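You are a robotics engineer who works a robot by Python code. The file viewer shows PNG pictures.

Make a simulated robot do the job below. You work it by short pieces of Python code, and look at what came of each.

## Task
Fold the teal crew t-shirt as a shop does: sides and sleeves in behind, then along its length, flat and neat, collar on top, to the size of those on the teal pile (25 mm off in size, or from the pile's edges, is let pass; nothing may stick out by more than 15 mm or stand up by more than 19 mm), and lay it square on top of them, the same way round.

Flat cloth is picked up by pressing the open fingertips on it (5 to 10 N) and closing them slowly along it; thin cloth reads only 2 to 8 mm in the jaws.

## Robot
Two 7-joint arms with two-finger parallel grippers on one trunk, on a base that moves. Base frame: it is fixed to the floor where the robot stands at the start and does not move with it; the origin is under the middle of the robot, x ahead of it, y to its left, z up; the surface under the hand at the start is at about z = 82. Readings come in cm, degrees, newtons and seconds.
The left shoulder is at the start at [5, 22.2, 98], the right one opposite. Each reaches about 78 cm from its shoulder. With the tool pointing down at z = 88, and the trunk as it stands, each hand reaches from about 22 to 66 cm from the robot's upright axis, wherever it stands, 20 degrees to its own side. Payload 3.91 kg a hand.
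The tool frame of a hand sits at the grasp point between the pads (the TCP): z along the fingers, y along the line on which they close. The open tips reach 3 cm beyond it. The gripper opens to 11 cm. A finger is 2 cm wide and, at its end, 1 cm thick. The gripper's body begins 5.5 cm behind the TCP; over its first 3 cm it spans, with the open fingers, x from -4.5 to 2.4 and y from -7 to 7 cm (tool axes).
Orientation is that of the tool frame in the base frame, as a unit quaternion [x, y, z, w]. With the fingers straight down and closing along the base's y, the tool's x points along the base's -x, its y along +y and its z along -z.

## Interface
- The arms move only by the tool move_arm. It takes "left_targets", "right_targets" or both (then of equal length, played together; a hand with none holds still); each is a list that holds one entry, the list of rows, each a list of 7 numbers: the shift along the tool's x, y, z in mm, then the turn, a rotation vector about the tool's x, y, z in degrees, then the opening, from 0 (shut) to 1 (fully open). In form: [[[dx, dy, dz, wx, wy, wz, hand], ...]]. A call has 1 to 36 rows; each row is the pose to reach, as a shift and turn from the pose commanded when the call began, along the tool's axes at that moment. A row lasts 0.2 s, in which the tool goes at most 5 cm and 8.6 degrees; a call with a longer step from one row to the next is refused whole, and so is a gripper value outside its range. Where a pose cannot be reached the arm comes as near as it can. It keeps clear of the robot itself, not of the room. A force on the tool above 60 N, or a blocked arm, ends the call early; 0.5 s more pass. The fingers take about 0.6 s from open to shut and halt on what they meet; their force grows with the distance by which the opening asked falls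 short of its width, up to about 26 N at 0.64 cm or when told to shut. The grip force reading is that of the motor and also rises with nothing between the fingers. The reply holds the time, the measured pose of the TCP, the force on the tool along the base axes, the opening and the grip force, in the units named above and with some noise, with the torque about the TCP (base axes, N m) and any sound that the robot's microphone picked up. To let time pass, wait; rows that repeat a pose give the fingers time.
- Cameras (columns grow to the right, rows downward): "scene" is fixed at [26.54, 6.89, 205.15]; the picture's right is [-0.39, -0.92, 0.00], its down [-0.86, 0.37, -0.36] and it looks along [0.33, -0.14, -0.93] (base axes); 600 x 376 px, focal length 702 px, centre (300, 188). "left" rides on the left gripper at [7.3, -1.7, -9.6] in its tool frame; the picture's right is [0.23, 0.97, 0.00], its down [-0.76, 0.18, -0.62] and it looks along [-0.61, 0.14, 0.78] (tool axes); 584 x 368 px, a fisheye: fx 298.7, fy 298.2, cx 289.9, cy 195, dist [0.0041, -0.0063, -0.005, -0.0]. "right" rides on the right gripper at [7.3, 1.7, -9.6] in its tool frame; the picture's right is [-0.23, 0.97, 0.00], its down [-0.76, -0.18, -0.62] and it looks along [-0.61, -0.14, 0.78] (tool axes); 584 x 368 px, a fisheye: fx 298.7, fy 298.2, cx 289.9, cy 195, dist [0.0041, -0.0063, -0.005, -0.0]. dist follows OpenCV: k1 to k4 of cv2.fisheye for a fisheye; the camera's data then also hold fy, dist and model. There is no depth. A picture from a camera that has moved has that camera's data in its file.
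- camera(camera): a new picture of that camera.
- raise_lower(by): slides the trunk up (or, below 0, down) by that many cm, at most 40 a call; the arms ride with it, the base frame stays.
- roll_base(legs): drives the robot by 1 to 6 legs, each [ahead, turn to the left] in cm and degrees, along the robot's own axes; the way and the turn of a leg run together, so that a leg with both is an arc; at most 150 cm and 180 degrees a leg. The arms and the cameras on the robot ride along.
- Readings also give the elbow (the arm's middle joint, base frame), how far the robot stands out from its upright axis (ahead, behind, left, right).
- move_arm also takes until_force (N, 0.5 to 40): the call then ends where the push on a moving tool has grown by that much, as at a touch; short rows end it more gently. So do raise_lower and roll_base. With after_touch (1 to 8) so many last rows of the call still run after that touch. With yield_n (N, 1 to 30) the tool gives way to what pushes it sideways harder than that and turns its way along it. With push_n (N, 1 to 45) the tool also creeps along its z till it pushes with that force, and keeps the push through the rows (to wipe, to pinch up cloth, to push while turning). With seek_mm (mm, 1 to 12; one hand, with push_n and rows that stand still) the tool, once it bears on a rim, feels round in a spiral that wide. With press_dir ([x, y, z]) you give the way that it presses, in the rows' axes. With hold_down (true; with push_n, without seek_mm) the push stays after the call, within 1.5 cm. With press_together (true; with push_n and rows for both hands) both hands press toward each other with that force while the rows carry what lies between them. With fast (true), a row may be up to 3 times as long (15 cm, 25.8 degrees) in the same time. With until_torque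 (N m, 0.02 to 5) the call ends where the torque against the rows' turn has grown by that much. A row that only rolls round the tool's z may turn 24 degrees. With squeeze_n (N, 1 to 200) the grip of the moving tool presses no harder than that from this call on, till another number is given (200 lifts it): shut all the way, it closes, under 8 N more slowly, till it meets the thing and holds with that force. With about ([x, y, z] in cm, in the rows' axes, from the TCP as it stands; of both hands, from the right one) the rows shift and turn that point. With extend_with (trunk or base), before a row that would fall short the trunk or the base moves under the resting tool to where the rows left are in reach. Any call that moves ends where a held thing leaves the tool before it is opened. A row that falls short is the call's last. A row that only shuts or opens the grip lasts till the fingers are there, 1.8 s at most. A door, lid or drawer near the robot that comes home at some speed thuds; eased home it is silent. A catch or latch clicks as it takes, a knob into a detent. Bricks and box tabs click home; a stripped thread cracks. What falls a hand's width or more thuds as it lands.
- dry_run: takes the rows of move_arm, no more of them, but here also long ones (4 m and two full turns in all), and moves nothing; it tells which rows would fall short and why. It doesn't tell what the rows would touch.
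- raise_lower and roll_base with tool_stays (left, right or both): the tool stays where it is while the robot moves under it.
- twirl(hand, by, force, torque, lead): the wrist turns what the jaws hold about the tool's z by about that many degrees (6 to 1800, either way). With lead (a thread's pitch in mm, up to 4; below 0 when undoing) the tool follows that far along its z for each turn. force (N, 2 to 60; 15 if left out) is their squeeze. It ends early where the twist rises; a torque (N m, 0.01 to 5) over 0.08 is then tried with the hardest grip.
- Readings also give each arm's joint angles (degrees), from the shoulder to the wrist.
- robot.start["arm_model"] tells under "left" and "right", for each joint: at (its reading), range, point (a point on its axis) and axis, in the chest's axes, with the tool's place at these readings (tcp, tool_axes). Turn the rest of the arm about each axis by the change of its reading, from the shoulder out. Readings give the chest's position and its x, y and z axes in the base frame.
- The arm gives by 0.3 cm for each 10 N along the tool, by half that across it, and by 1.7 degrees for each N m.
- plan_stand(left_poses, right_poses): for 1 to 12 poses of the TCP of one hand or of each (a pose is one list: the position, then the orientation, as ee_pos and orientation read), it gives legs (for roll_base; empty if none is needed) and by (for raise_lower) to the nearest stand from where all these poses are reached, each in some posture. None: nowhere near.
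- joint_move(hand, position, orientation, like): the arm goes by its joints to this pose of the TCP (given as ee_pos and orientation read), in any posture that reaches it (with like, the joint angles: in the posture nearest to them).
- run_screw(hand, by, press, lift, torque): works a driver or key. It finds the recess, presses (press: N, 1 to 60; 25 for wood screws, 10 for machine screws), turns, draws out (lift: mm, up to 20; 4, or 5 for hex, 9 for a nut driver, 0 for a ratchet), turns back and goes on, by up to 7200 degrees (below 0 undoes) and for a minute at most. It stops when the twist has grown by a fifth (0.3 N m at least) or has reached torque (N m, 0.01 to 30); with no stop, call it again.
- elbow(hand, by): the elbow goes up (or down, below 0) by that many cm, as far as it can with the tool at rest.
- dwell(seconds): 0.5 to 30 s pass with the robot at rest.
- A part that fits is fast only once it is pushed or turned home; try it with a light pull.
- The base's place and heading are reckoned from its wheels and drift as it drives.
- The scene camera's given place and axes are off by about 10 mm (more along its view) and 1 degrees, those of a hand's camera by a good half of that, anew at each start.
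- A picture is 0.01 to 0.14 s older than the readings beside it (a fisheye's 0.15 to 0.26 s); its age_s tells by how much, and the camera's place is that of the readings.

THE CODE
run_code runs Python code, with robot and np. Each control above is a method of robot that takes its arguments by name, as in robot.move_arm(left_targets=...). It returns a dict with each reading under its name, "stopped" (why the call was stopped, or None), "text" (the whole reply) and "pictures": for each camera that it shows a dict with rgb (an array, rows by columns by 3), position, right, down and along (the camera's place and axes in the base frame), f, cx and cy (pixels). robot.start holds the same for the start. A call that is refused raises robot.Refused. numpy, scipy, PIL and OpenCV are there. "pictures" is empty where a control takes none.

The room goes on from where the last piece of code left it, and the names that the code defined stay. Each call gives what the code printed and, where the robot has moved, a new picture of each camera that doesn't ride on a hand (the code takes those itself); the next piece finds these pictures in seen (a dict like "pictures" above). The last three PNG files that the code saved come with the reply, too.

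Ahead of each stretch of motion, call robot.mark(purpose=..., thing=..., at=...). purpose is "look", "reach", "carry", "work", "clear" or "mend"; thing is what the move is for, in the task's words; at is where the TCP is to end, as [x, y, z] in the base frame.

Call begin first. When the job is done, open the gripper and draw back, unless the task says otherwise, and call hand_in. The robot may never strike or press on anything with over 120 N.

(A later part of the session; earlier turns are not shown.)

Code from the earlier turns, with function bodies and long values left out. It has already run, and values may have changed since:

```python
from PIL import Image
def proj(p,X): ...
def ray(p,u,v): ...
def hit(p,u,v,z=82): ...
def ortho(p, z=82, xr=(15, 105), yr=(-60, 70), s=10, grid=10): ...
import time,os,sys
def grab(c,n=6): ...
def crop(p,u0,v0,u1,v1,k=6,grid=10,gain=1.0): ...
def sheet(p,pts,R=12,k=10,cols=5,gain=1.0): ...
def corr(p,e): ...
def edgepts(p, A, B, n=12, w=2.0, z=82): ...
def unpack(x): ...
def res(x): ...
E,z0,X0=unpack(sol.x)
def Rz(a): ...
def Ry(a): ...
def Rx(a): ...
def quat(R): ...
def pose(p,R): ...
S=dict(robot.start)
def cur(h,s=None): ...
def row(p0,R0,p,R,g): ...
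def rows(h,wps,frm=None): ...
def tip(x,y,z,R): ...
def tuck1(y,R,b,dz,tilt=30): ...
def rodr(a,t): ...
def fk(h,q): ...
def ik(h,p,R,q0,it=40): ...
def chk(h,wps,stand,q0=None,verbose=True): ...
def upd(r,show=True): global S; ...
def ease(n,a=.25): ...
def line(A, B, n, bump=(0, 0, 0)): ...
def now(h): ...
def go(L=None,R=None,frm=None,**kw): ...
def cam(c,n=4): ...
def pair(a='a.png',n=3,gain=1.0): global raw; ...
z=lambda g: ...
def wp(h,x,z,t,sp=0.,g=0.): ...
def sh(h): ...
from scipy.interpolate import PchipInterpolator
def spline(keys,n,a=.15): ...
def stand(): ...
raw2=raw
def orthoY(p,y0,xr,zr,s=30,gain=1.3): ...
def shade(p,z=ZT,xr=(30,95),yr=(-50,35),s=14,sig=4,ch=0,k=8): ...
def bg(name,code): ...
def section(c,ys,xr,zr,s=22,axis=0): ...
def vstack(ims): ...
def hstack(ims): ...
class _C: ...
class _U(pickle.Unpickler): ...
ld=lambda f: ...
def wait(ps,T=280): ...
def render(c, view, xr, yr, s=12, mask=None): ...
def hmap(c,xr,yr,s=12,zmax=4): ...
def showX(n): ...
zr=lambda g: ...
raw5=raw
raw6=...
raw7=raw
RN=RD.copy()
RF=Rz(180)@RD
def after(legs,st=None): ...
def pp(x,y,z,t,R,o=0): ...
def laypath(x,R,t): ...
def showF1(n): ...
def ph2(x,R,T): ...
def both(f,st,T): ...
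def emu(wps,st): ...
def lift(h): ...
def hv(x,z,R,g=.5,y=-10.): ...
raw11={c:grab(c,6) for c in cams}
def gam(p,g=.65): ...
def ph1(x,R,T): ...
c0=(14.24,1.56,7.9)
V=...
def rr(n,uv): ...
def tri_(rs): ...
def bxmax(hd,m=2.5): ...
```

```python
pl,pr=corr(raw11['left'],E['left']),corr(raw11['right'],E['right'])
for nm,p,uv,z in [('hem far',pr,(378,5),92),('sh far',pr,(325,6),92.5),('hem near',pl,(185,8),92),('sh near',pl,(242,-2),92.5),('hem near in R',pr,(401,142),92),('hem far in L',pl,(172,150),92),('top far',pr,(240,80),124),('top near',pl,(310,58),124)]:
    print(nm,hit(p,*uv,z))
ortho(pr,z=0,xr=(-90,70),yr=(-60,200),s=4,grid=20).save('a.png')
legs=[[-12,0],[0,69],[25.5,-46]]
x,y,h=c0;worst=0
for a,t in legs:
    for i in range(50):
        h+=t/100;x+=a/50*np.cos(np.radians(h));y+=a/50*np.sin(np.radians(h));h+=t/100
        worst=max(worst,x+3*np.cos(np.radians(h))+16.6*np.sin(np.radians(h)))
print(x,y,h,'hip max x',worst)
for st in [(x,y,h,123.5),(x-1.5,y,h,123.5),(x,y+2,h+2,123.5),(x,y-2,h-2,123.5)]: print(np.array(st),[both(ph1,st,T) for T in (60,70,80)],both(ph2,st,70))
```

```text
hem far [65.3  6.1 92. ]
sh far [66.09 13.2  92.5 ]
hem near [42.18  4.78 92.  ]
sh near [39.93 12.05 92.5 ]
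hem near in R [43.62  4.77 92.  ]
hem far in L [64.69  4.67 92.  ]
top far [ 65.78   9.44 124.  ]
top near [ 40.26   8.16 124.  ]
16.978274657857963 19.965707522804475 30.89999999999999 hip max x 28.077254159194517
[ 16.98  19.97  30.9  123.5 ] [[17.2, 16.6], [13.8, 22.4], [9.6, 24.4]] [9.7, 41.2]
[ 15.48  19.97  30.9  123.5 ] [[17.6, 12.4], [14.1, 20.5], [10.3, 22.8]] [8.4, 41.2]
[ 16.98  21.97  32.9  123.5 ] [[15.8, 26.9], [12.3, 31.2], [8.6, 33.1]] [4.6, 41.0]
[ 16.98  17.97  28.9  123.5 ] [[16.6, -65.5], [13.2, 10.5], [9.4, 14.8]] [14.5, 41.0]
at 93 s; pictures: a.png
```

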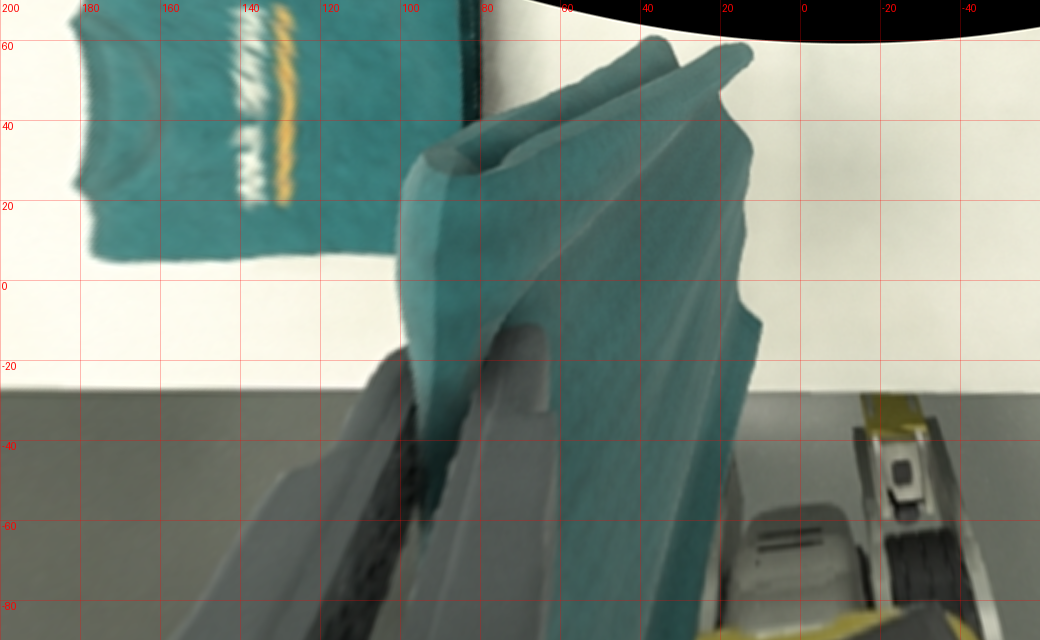

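```python
robot.mark(purpose='carry',thing='folded teal t-shirt onto the teal pile',at=[52.2,32.3,91.4])
upd(robot.roll_base(legs=[[-12.4,0],[0,69],[25.7,-46]]))
time.sleep(1.5)
pair(n=5);raw12=raw
ortho(corr(raw['left'],E['left']),z=86.8,xr=(25,85),yr=(15,95),s=12,grid=5).save('b.png')
ortho(corr(raw['right'],E['right']),z=86.8,xr=(25,85),yr=(15,95),s=12,grid=5).save('c.png')
```

```text
t 103.2 stopped stopped in leg 3: the robot was blocked (the scanner: something stands in the base's way); the commanded pose is now the measured one base [13.72, 17.53, 37.3] chest [13.56, 17.33, 123.53]
  left [37.36, 37.91, 125.98] z-axis [-0.16  0.3  -0.94] F [0.1, 0.0, -1.7] w 0.74 gf 11.1 q [137.1, 7.2, -99.0, 96.3, -49.0, 103.8, -105.4]
  right [51.28, 45.64, 125.84] z-axis [-0.17  0.3  -0.94] F [-1.6, -0.7, 1.4] w 0.78 gf 13.2 q [99.8, 15.3, -64.3, 76.4, -80.4, 100.3, 74.3]
   ['stops so far: 1', "stopped in leg 3: the robot was blocked (the scanner: something stands in the base's way); the commanded pose is now the measured one"]
at 104 s; pictures: scene, a.png, b.png, c.png
```

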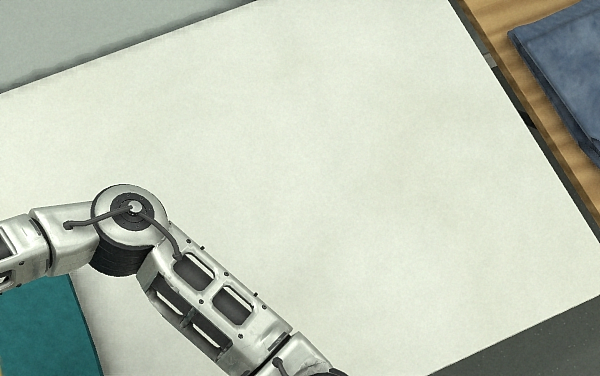

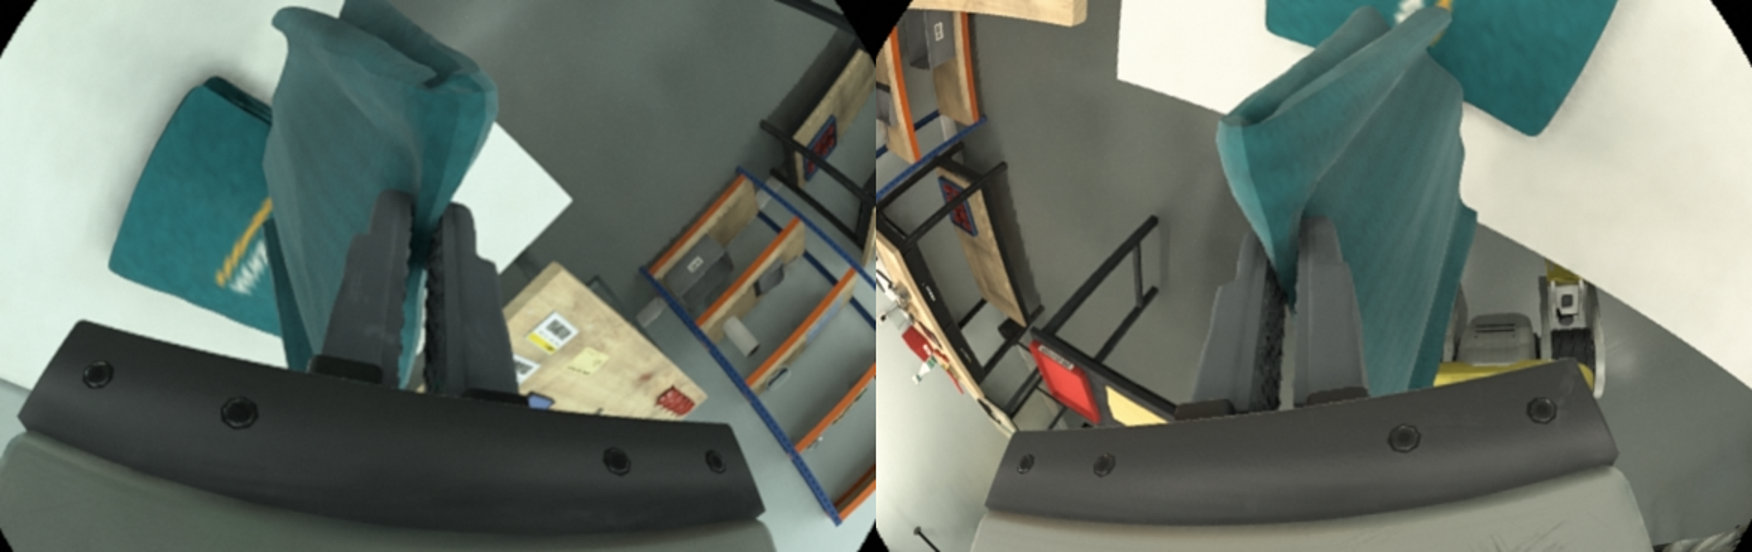

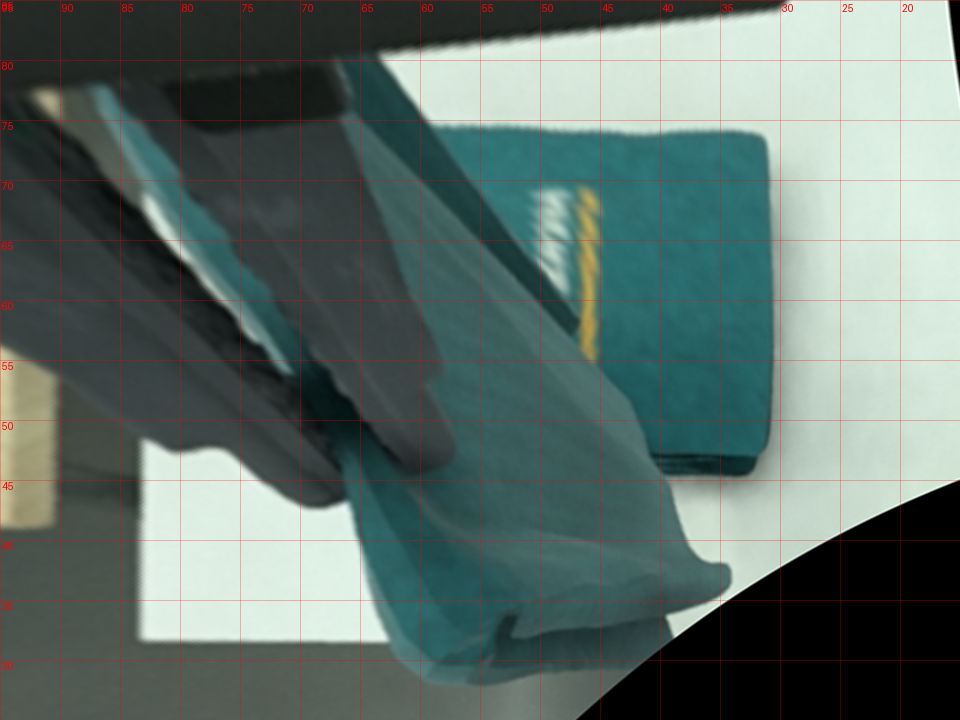

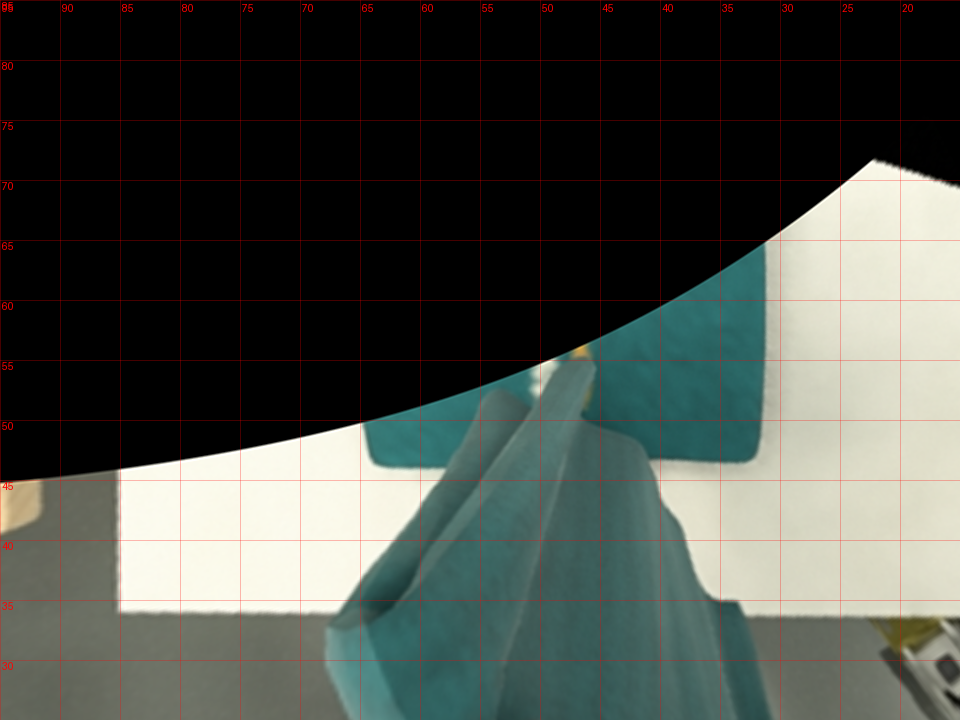

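```python
st=stand();print(st,S['stands out'])
XN,XF=52.25,68.05
def lay(x,R,T,y0): return [pp(x,y0,121.5,T,R),pp(x,y0,114.5,T,R),pp(x,y0-6,113.5,T*.92,R),pp(x,52,105,T*.75,R),pp(x,42,97,T*.52,R),pp(x,33,88.6,22,R),pp(x,30,92,10,R)]
for T,y0 in [(75,67),(85,68),(90,69)]:
    print(T,y0);chk('left',lay(XN,RN,T,y0),st);chk('right',lay(XF,RF,T,y0),st)
    print(robot.dry_run(left_targets=rows('left',lay(XN,RN,T,y0)),right_targets=rows('right',lay(XF,RF,T,y0)))['text'])
```

```text
(13.56, 17.33, 37.3, 123.53) [56.0, 29.0, 29.0, 36.0]
75 67
l [ 52.25  64.1  122.28] [ 120.   -1. -129.   75. -115.   99. -152.] err 0.0 elb [ 26.  52. 137.] mg 16 j6
l [ 52.25  64.1  115.28] [ 111.   -0. -129.   75. -122.  101. -146.] err 0.0 elb [ 28.  54. 133.] mg 14 j6
l [ 52.25  58.2  114.58] [ 114.   -6. -127.   77. -111.  102. -142.] err 0.0 elb [ 29.  51. 134.] mg 13 j6
l [ 52.25  49.51 106.67] [ 107.  -13. -124.   75. -103.  100. -134.] err 0.0 elb [ 31.  48. 131.] mg 10 j2
l [52.25 40.11 99.33] [  94.  -17. -115.   71. -102.   97. -129.] err 0.0 elb [ 33.  46. 125.] mg 6 j2
l [52.25 31.88 91.38] [  76.  -20. -105.   63. -112.   92. -130.] err 0.0 elb [ 32.  44. 116.] mg 3 j2
l [52.25 29.48 94.95] [  77.  -16.  -95.   69. -108.   92. -131.] err 0.0 elb [ 32.  46. 117.] mg 7 j2
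r [ 68.05  64.1  122.28] [ 82.   1. -49.  36. -87.  40.  48.] err 0.0 elb [ 54.  21. 121.] mg 24 j2
r [ 68.05  64.1  115.28] [ 74.   1. -48.  36. -85.  36.  40.] err 0.0 elb [ 54.  21. 117.] mg 24 j2
r [ 68.05  58.2  114.58] [ 71.  16. -55.  59. -93.  40.  60.] err 0.0 elb [ 57.  14. 115.] mg 39 j2
r [ 68.05  49.51 106.67] [ 65.  31. -60.  76. -97.  46.  69.] err 0.0 elb [ 59.   7. 113.] mg 54 j2
r [68.05 40.11 99.33] [ 62.  42. -66.  85. -99.  55.  72.] err 0.0 elb [ 59.   1. 113.] mg 59 j4
r [68.05 31.88 91.38] [  59.   47.  -72.   86. -103.   62.   72.] err 0.0 elb [ 58.  -2. 113.] mg 53 j6
r [68.05 29.48 94.95] [  67.   47.  -74.   88. -103.   78.   76.] err 0.0 elb [ 59.  -1. 115.] mg 37 j6
every row is in reach
85 68
l [ 52.25  65.01 121.76] [ 116.   -1. -131.   75. -126.  104. -150.] err 0.0 elb [ 27.  53. 136.] mg 11 j6
l [ 52.25  65.01 114.76] [ 106.   -1. -130.   73. -133.  106. -146.] err 0.0 elb [ 28.  54. 130.] mg 9 j6
l [ 52.25  59.06 114.11] [ 110.   -7. -129.   76. -120.  107. -141.] err 0.0 elb [ 29.  51. 132.] mg 8 j6
l [ 52.25  49.31 106.33] [ 104.  -16. -125.   74. -108.  105. -132.] err 0.0 elb [ 32.  47. 129.] mg 7 j2
l [52.25 39.91 99.15] [  94.  -21. -117.   69. -104.  100. -128.] err 0.0 elb [ 33.  45. 124.] mg 2 j2
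l [52.25 31.88 91.38] [  76.  -20. -104.   63. -112.   92. -130.] err 0.0 elb [ 32.  44. 116.] mg 3 j2
l [52.25 29.48 94.95] [  77.  -16.  -95.   69. -108.   92. -131.] err 0.0 elb [ 32.  46. 117.] mg 7 j2
r [ 68.05  65.01 121.76] [ 77.  -1. -42.  35. -79.  34.  33.] err 0.0 elb [ 53.  22. 118.] mg 22 j2
r [ 68.05  65.01 114.76] [ 71.  -2. -40.  31. -71.  33.  18.] err 0.0 elb [ 52.  22. 115.] mg 21 j2
r [ 68.05  59.06 114.11] [ 68.  15. -54.  58. -83.  31.  48.] err 0.0 elb [ 57.  14. 113.] mg 38 j2
r [ 68.05  49.31 106.33] [ 63.  33. -63.  77. -90.  35.  63.] err 0.0 elb [ 59.   5. 113.] mg 56 j2
r [68.05 39.91 99.15] [ 63.  45. -70.  86. -95.  46.  70.] err 0.0 elb [ 59.  -1. 114.] mg 58 j4
r [68.05 31.88 91.38] [  63.   48.  -78.   86. -101.   59.   73.] err 0.0 elb [ 59.  -2. 114.] mg 56 j6
r [68.05 29.48 94.95] [  71.   47.  -80.   88. -100.   75.   77.] err 0.0 elb [ 60.  -1. 117.] mg 40 j6
every row is in reach
90 69
l [ 52.25  66.   121.5 ] [ 114.   -1. -132.   74. -132.  105. -150.] err 0.0 elb [ 27.  53. 134.] mg 10 j6
l [ 52.25  66.   114.5 ] [ 103.   -0. -130.   72. -139.  108. -146.] err 0.0 elb [ 28.  54. 129.] mg 7 j6
l [ 52.25  60.02 113.88] [ 107.   -6. -130.   75. -126.  109. -142.] err 0.0 elb [ 30.  51. 131.] mg 6 j6
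l [ 52.25  49.23 106.15] [ 102.  -17. -126.   72. -111.  108. -132.] err 0.0 elb [ 32.  46. 128.] mg 6 j2
l [52.25 39.81 99.05] [  93.  -22. -118.   67. -105.  101. -128.] err 0.0 elb [ 33.  44. 124.] mg 1 j2
l [52.25 31.88 91.38] [  76.  -20. -104.   63. -112.   93. -130.] err 0.0 elb [ 32.  44. 116.] mg 3 j2
l [52.25 29.48 94.95] [  77.  -16.  -95.   69. -108.   92. -131.] err 0.0 elb [ 32.  46. 117.] mg 7 j2
r [ 68.05  66.   121.5 ] [ 77.  -5. -37.  28. -70.  33.  18.] err 0.0 elb [ 52.  23. 118.] mg 18 j2
r [ 68.05  66.   114.5 ] [ 73.  -8. -33.  18. -60.  35.  -1.] err 0.0 elb [ 51.  24. 117.] mg 15 j2
r [ 68.05  60.02 113.88] [ 66.  13. -52.  54. -74.  28.  37.] err 0.0 elb [ 56.  15. 113.] mg 36 j2
r [ 68.05  49.23 106.15] [ 63.  35. -65.  78. -84.  30.  58.] err 0.0 elb [ 59.   4. 113.] mg 58 j2
r [68.05 39.81 99.05] [ 65.  47. -75.  87. -91.  41.  68.] err 0.0 elb [ 59.  -1. 115.] mg 57 j4
r [68.05 31.88 91.38] [ 68.  48. -85.  86. -98.  56.  74.] err 0.0 elb [ 59.  -2. 116.] mg 58 j4
r [68.05 29.48 94.95] [ 75.  48. -87.  88. -98.  72.  77.] err 0.0 elb [ 60.  -1. 118.] mg 43 j6
every row is in reach
at 104 s; pictures: scene
```

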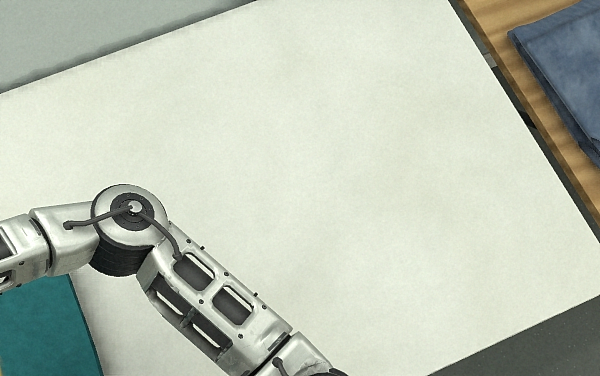

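```python
def duo(cx,cy,z,T,yaw=0,d=15.8,g=0.):
    M=Rz(yaw);out={}
    for h,R,s in [('left',RN,-1),('right',RF,1)]:
        Q=M@Rx(T)@R;c=np.array([cx,cy,z])+M@np.array([s*d/2,0,0]);out[h]=(tip(*c,Q),Q,g)
    return out
def duostate():
    tl=cur('left')[0]+3*cur('left')[1][:,2];tr=cur('right')[0]+3*cur('right')[1][:,2];c=(tl+tr)/2;v=tr-tl
    return np.array([c[0],c[1],c[2],np.degrees(np.arccos(-cur('left')[1][2,2])),np.degrees(np.arctan2(v[1],v[0])),np.linalg.norm(v)])
def goduo(ks,dry=True,**kw):
    W=[duo(*k) for k in ks];L=[w['left'] for w in W];R_=[w['right'] for w in W]
    if dry:
        t=robot.dry_run(left_targets=rows('left',L),right_targets=rows('right',R_))['text'];print(t)
        if 'every row' not in t: return None
    return go(L,R_,**kw)
a=duostate();print(a)
CX=60.2
b=np.array([CX,67.3,121.5,75,0,15.8])
ks=[]
for s in ease(20,.35):
    s=min(s,1);k=a+(b-a)*s;k[2]=a[2]+(b[2]-a[2])*s**3;k[3]=a[3]+(b[3]-a[3])*(1-(1-s)**1.15);ks.append(k)
if goduo(ks):
    time.sleep(1.5);pair(n=5);raw13=raw
```

```text
[ 43.82  42.67 123.09  19.94  29.08  15.9 ]
every row is in reach
t 108.2 stopped None base [13.72, 17.53, 37.3] chest [13.56, 17.35, 123.59]
  left [52.3, 64.46, 122.21] z-axis [ 0.    0.97 -0.26] F [0.0, -1.7, -1.7] w 0.71 gf 10.9 q [123.9, -3.7, -136.2, 74.7, -108.7, 94.2, -150.5]
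  right [68.09, 64.41, 122.29] z-axis [ 0.    0.97 -0.26] F [-2.0, -0.6, 3.6] w 0.78 gf 12.2 q [82.5, 0.3, -49.0, 34.1, -86.3, 39.9, 47.0]
   ["left joints allow a turn about the tool's z of: [20.0, -340.0]", "right joints allow a turn about the tool's z of: [120.0, -220.0]", 'stops so far: 1']
at 109 s; pictures: scene, a.png
```

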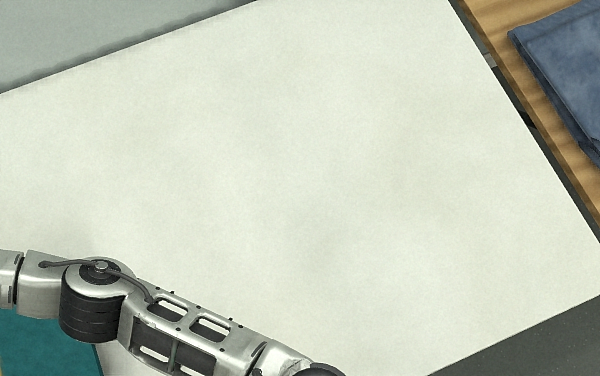

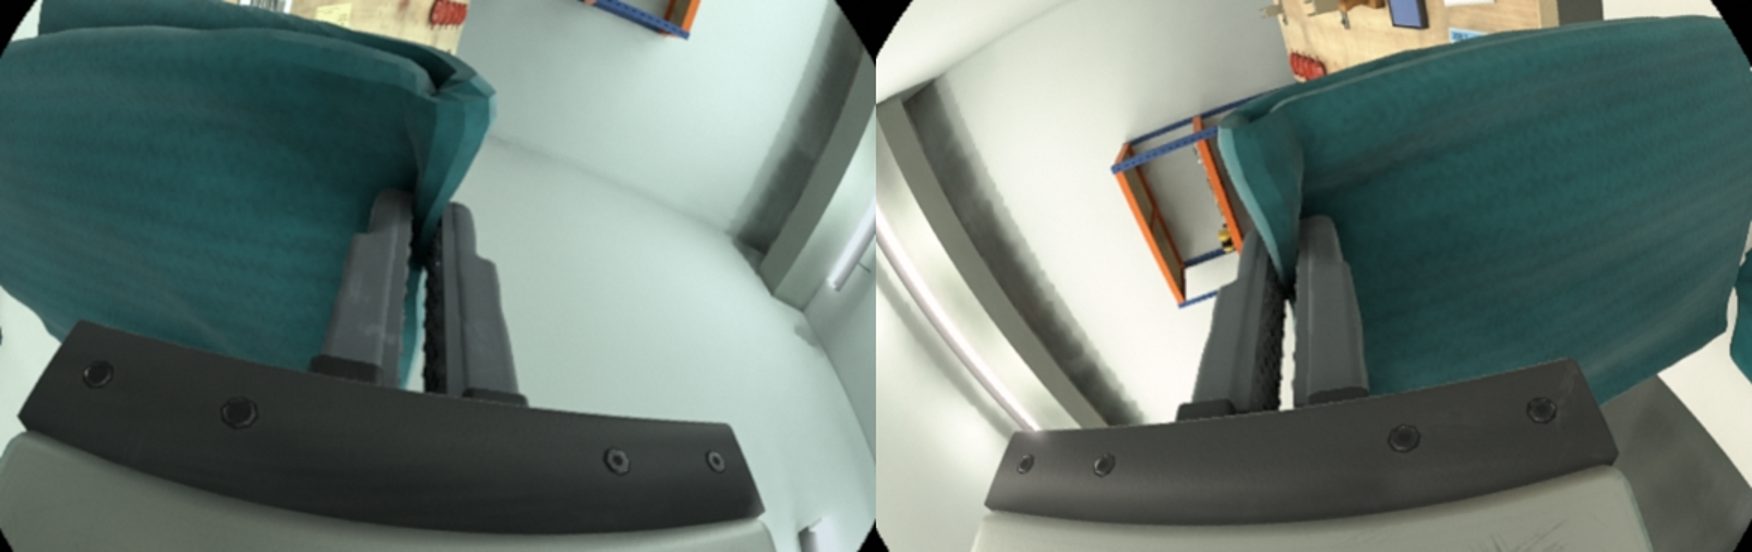

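```python
pl,pr=corr(raw13['left'],E['left']),corr(raw13['right'],E['right'])
hstack([ortho(gam(p),z=zz,xr=(35,85),yr=(55,85),s=13,grid=5) for p,zz in [(pl,91.5),(pr,91.5),(pr,86.3)]]).save('a.png')
hstack([crop(gam(raw13['left']),0,0,120,280,k=4),crop(gam(raw13['right']),464,0,584,280,k=4)]).save('b.png')
```

```text
at 109 s; pictures: a.png, b.png
```

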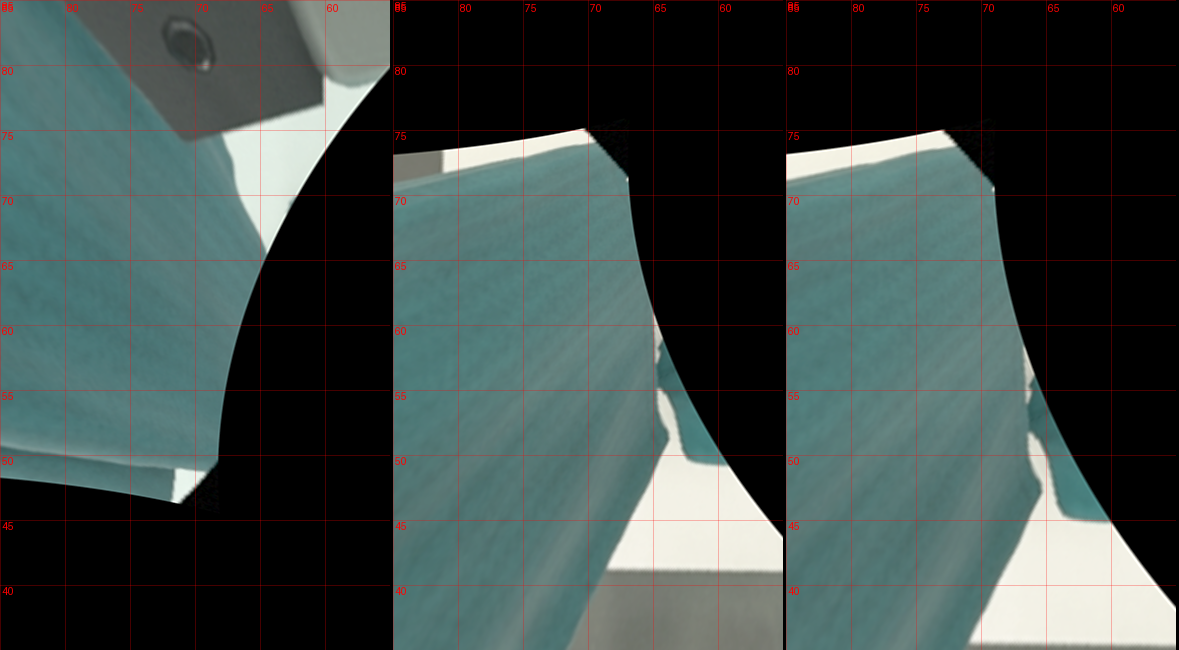

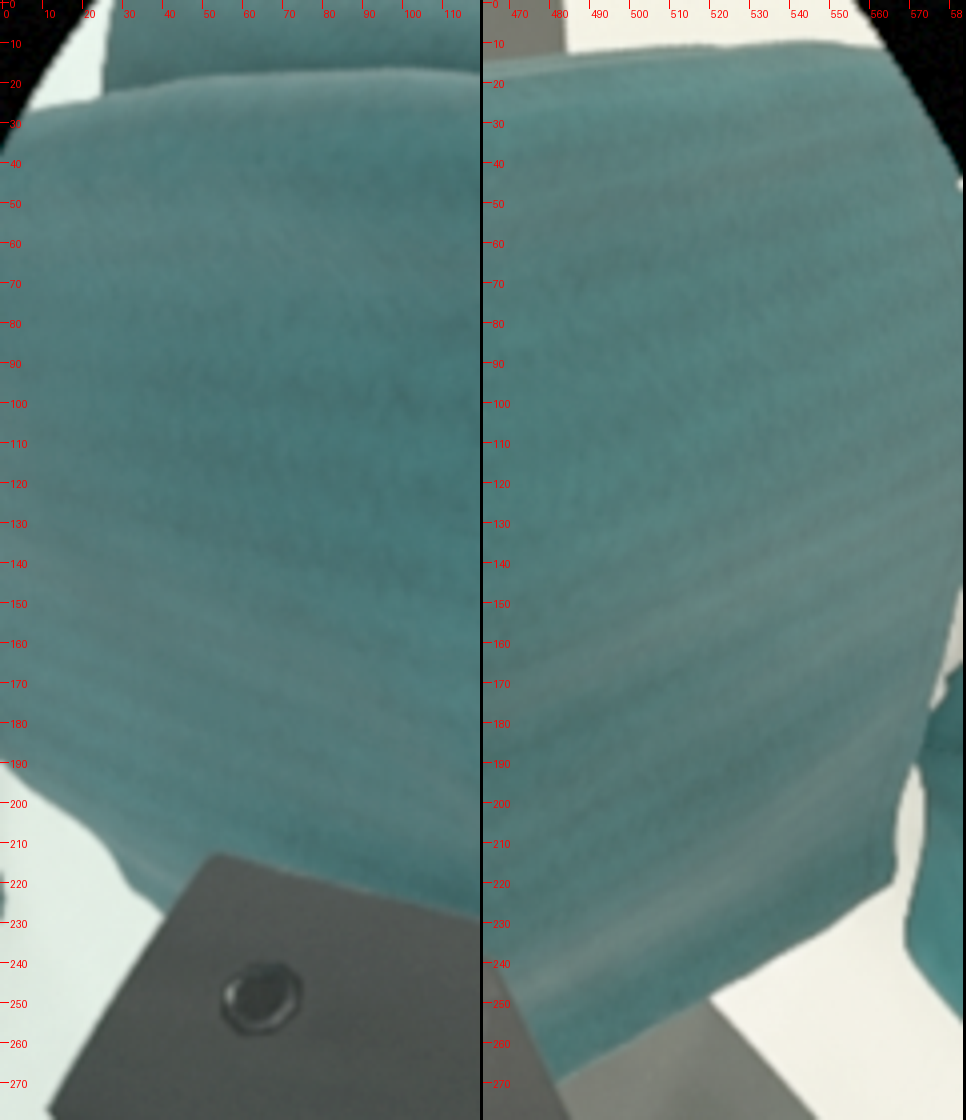

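```python
def pathk(keys,n,a=.15):
    K=np.array(keys,float);d=np.r_[0,np.cumsum(np.linalg.norm(np.diff(K[:,:3],axis=0),axis=1))];f=PchipInterpolator(d/d[-1],K);return [f(min(s,1)) for s in ease(n,a)]
k1=[(60.2,67.3,121.5,75,0,15.8),(59.7,69.0,119.5,84,0,15.8),(59.4,69.3,114.5,86,0,15.8)]
k2=[(59.4,69.3,114.5,86,0,15.8),(59.5,62.5,113.6,76,0,15.8),(59.9,53.8,108.5,60,0,15.8),(60.2,46,101.3,44,0,15.8)]
k3=[(60.2,46,101.3,44,0,15.8),(60.2,39,94.3,31,0,15.8),(60.2,35,90.3,24,0,15.8),(60.2,33.3,88.9,22,0,15.8)]
ks=pathk(k1,9,.35)+pathk(k2,22,.2)
W=[duo(*k) for k in ks+pathk(k3,5)]
t=robot.dry_run(left_targets=rows('left',[w['left'] for w in W]),right_targets=rows('right',[w['right'] for w in W]))['text'];print(t)
if 'every row' in t:
    goduo(ks,dry=False);pair(n=4);raw14=raw
    im=Image.fromarray(raw['scene']['rgb'][200:,:250]);im.resize((1000,704),Image.BICUBIC).save('b.png')
```

```text
every row is in reach
t 115.8 stopped None base [13.72, 17.53, 37.3] chest [13.57, 17.33, 123.54]
  left [52.29, 43.91, 103.48] z-axis [ 0.    0.7  -0.72] F [-0.3, 0.4, 1.0] w 0.68 gf 9.1 q [101.4, -14.2, -116.5, 74.1, -100.1, 98.6, -131.7]
  right [68.14, 43.94, 103.44] z-axis [-0.    0.69 -0.72] F [-1.9, -1.0, 2.7] w 0.74 gf 12.1 q [65.8, 36.9, -63.9, 81.3, -98.7, 55.0, 72.4]
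   ["left joints allow a turn about the tool's z of: [40.0, -310.0]", "right joints allow a turn about the tool's z of: [100.0, -240.0]", 'stops so far: 1']
at 116 s; pictures: scene, a.png, b.png
```

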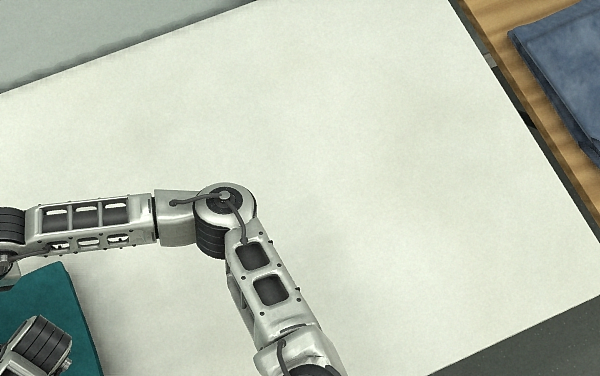

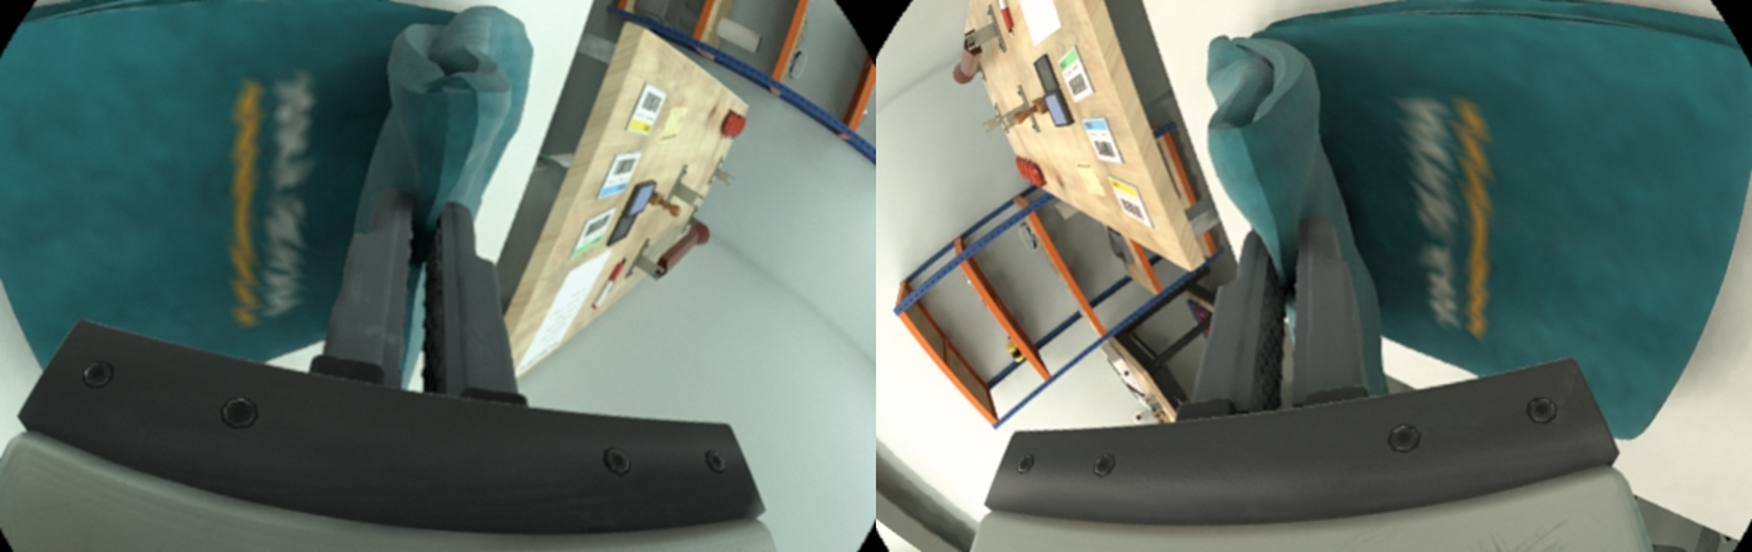

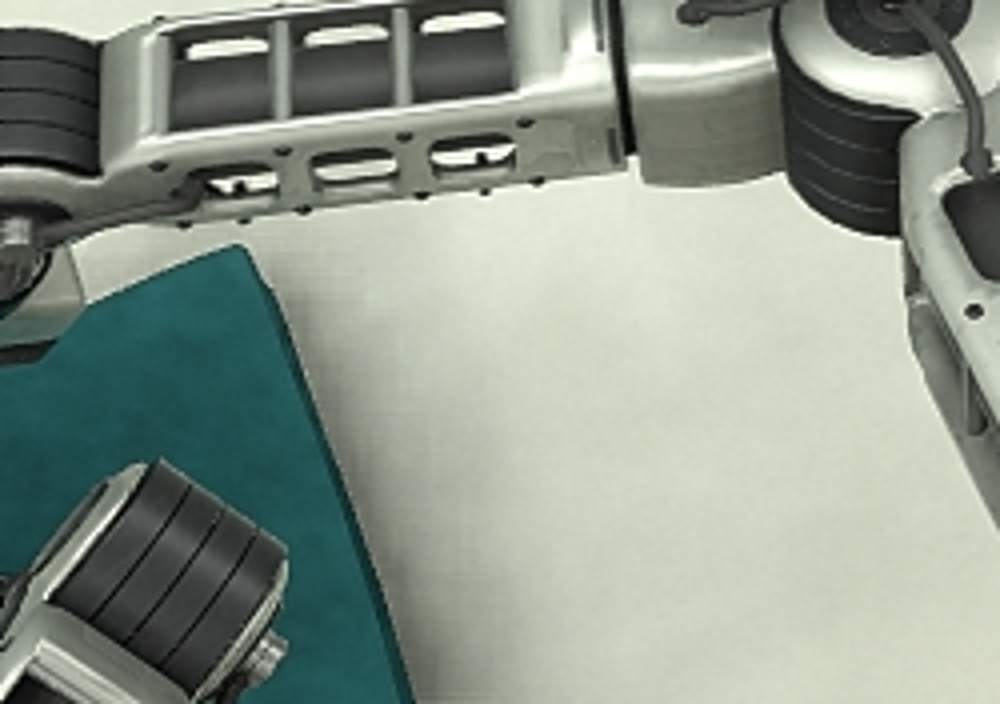

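```python
pl,pr=corr(raw14['left'],E['left']),corr(raw14['right'],E['right'])
hstack([ortho(gam(p),z=87.0,xr=(38,82),yr=(24,70),s=16,grid=5) for p in [pl,pr]]).save('a.png')
print(pl['position'],pr['position'])
```

```text
[ 45.25  36.15 109.02] [ 75.88  35.8  109.31]
at 116 s; pictures: a.png
```

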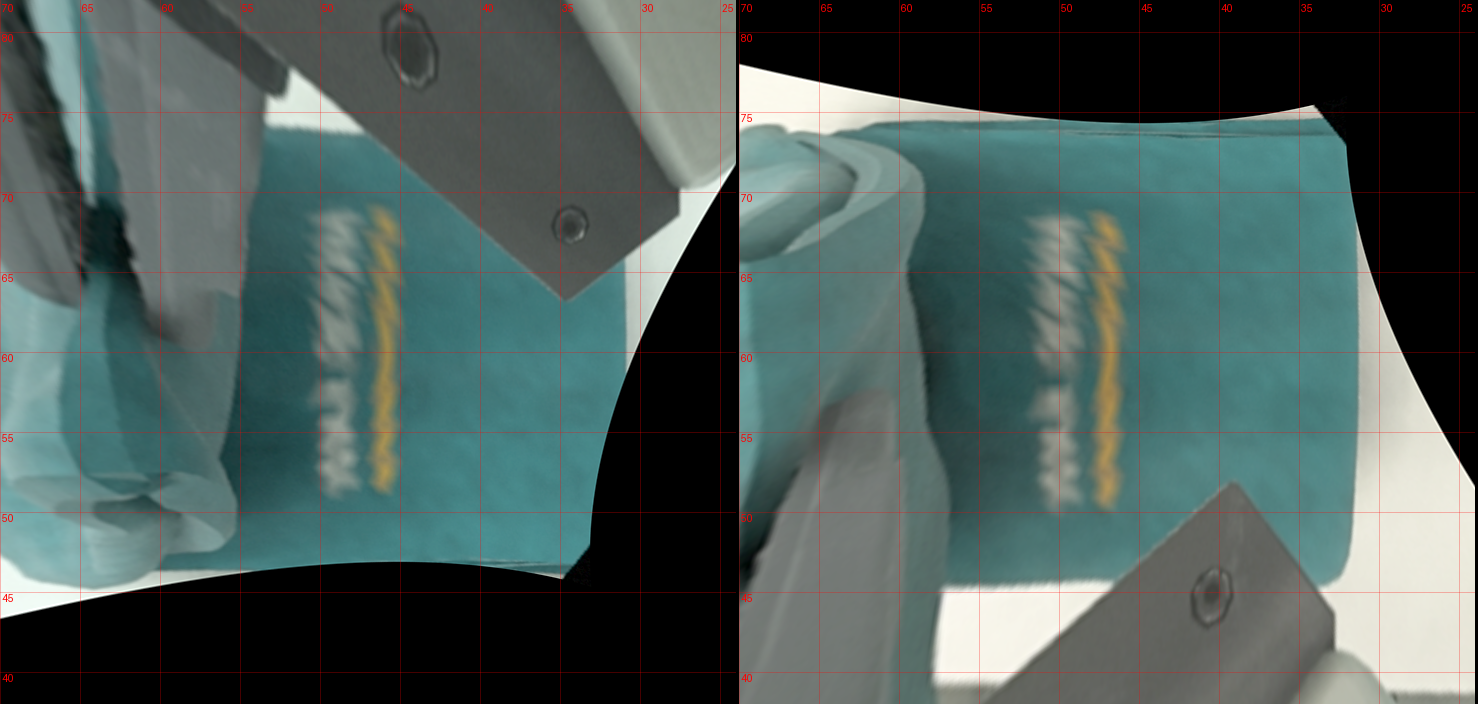

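```python
k3=[(60.2,46,101.3,44,0,15.8),(60.2,39,94.5,32,0,15.8),(60.2,35,90.6,26,0,15.8),(60.2,33.1,89.2,24,0,15.8)]
if goduo(pathk(k3,11,.25)):
    pair(n=4);raw15=raw
    pl,pr=corr(raw['left'],E['left']),corr(raw['right'],E['right'])
    hstack([ortho(gam(p),z=88.5,xr=(38,82),yr=(24,72),s=16,grid=5) for p in [pl,pr]]).save('b.png')
```

```text
every row is in reach
t 118.6 stopped None base [13.72, 17.53, 37.3] chest [13.52, 17.35, 123.51]
  left [52.34, 31.92, 92.01] z-axis [-0.    0.41 -0.91] F [0.1, 3.1, 4.0] w 0.71 gf 10.7 q [81.8, -23.3, -111.7, 61.8, -103.6, 89.3, -127.9]
  right [68.04, 32.0, 92.18] z-axis [-0.    0.41 -0.91] F [-1.2, 2.2, 4.6] w 0.78 gf 13.5 q [58.6, 48.1, -70.6, 87.3, -102.7, 61.1, 71.5]
   ["left joints allow a turn about the tool's z of: [40.0, -310.0]", "right joints allow a turn about the tool's z of: [100.0, -240.0]", 'stops so far: 1']
at 119 s; pictures: scene, a.png, b.png
```

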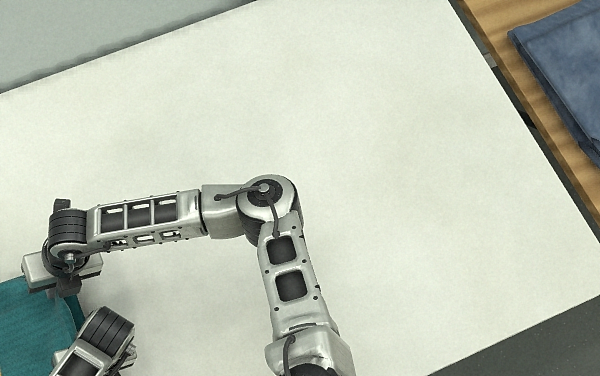

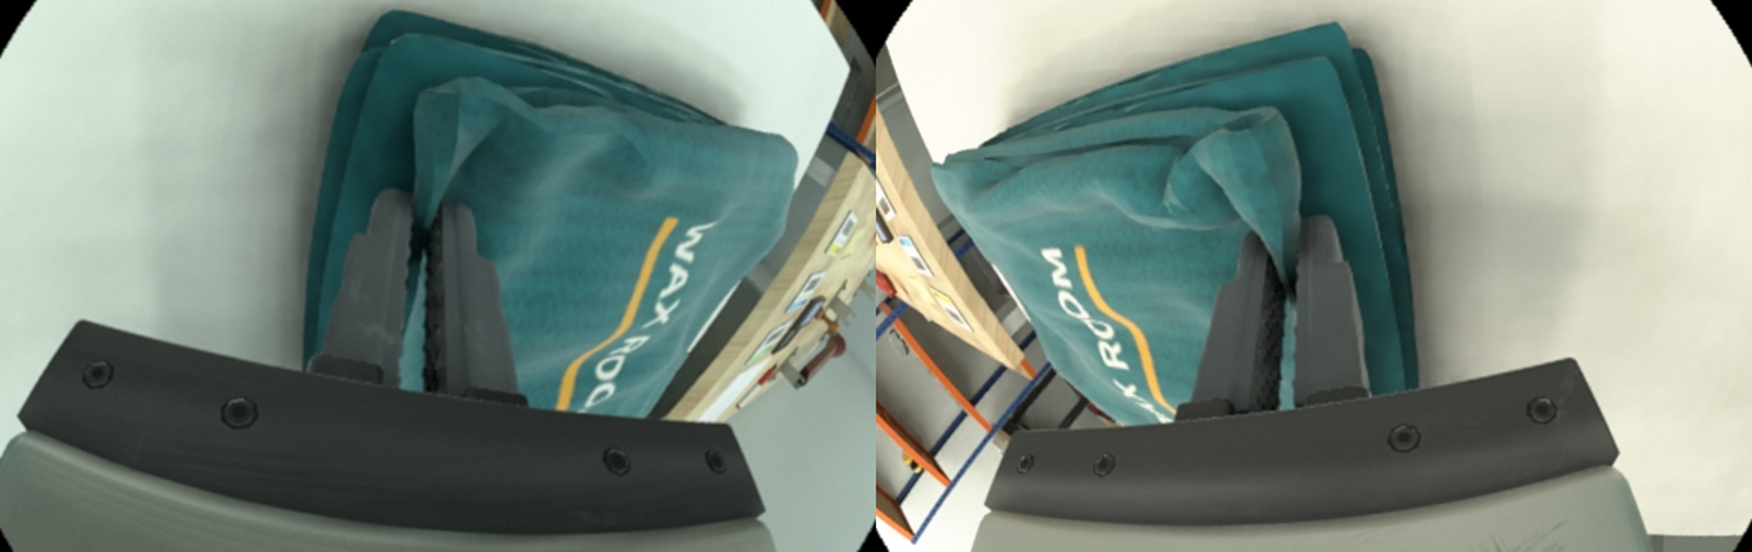

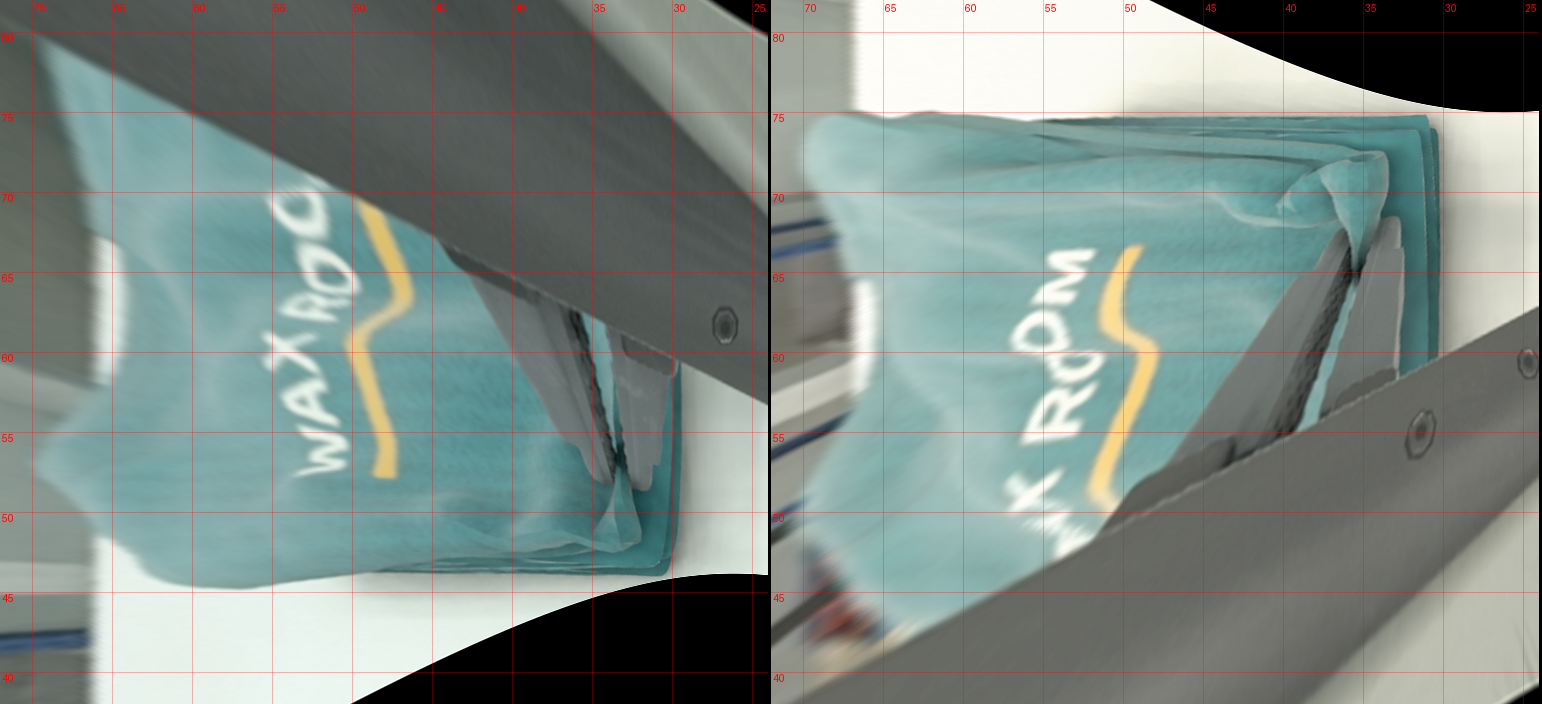

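```python
robot.mark(purpose='clear',thing='folded teal t-shirt on the pile',at=[50,36,108])
rel=[(60.2,32.8,89.3,22.5,0,15.8,0),(60.2,32.6,89.35,21.5,0,15.8,0),(60.2,32.5,89.5,21,0,15.8,.14),(60.2,32.3,89.7,20,0,15.8,.22),(60.2,31.9,90.1,18.5,0,15.8,.26),(60.2,31.3,90.5,16,0,15.8,.27),(60.2,30.6,91.1,13,0,15.8,.29),(60.2,29.9,92.1,10,0,15.8,.32),(60.2,29.6,93.8,7,0,15.9,.38),
(60.2,30.2,96.5,6,0,16.5,.5),(60.2,31.6,99.5,7,0,17.5,.65),(60.2,33.4,102.3,8,0,18.5,.8),(60.2,35,104.3,9,0,19.5,.92),(60.2,36,105,10,0,20,1)]
if goduo(rel):
    pair(n=6);raw16=raw
    pl,pr=corr(raw['left'],E['left']),corr(raw['right'],E['right'])
    hstack([ortho(gam(p),z=89,xr=(38,82),yr=(24,72),s=16,grid=5) for p in [pl,pr]]).save('b.png')
```

```text
every row is in reach
t 121.9 stopped None base [13.71, 17.53, 37.3] chest [13.56, 17.32, 123.51]
  left [50.16, 35.57, 107.84] z-axis [ 0.    0.16 -0.99] F [-0.3, -2.8, -0.6] w 11.0 gf 0.0 q [97.0, -3.1, -91.8, 83.3, -89.1, 95.5, -131.3]
  right [70.28, 35.37, 107.79] z-axis [ 0.    0.17 -0.99] F [-0.3, 0.3, 1.5] w 11.0 gf 0.1 q [81.5, 34.7, -69.5, 73.8, -98.5, 93.5, 74.1]
   ["left joints allow a turn about the tool's z of: [40.0, -300.0]", "right joints allow a turn about the tool's z of: [100.0, -240.0]", 'stops so far: 1']
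at 122 s; pictures: scene, a.png, b.png
```

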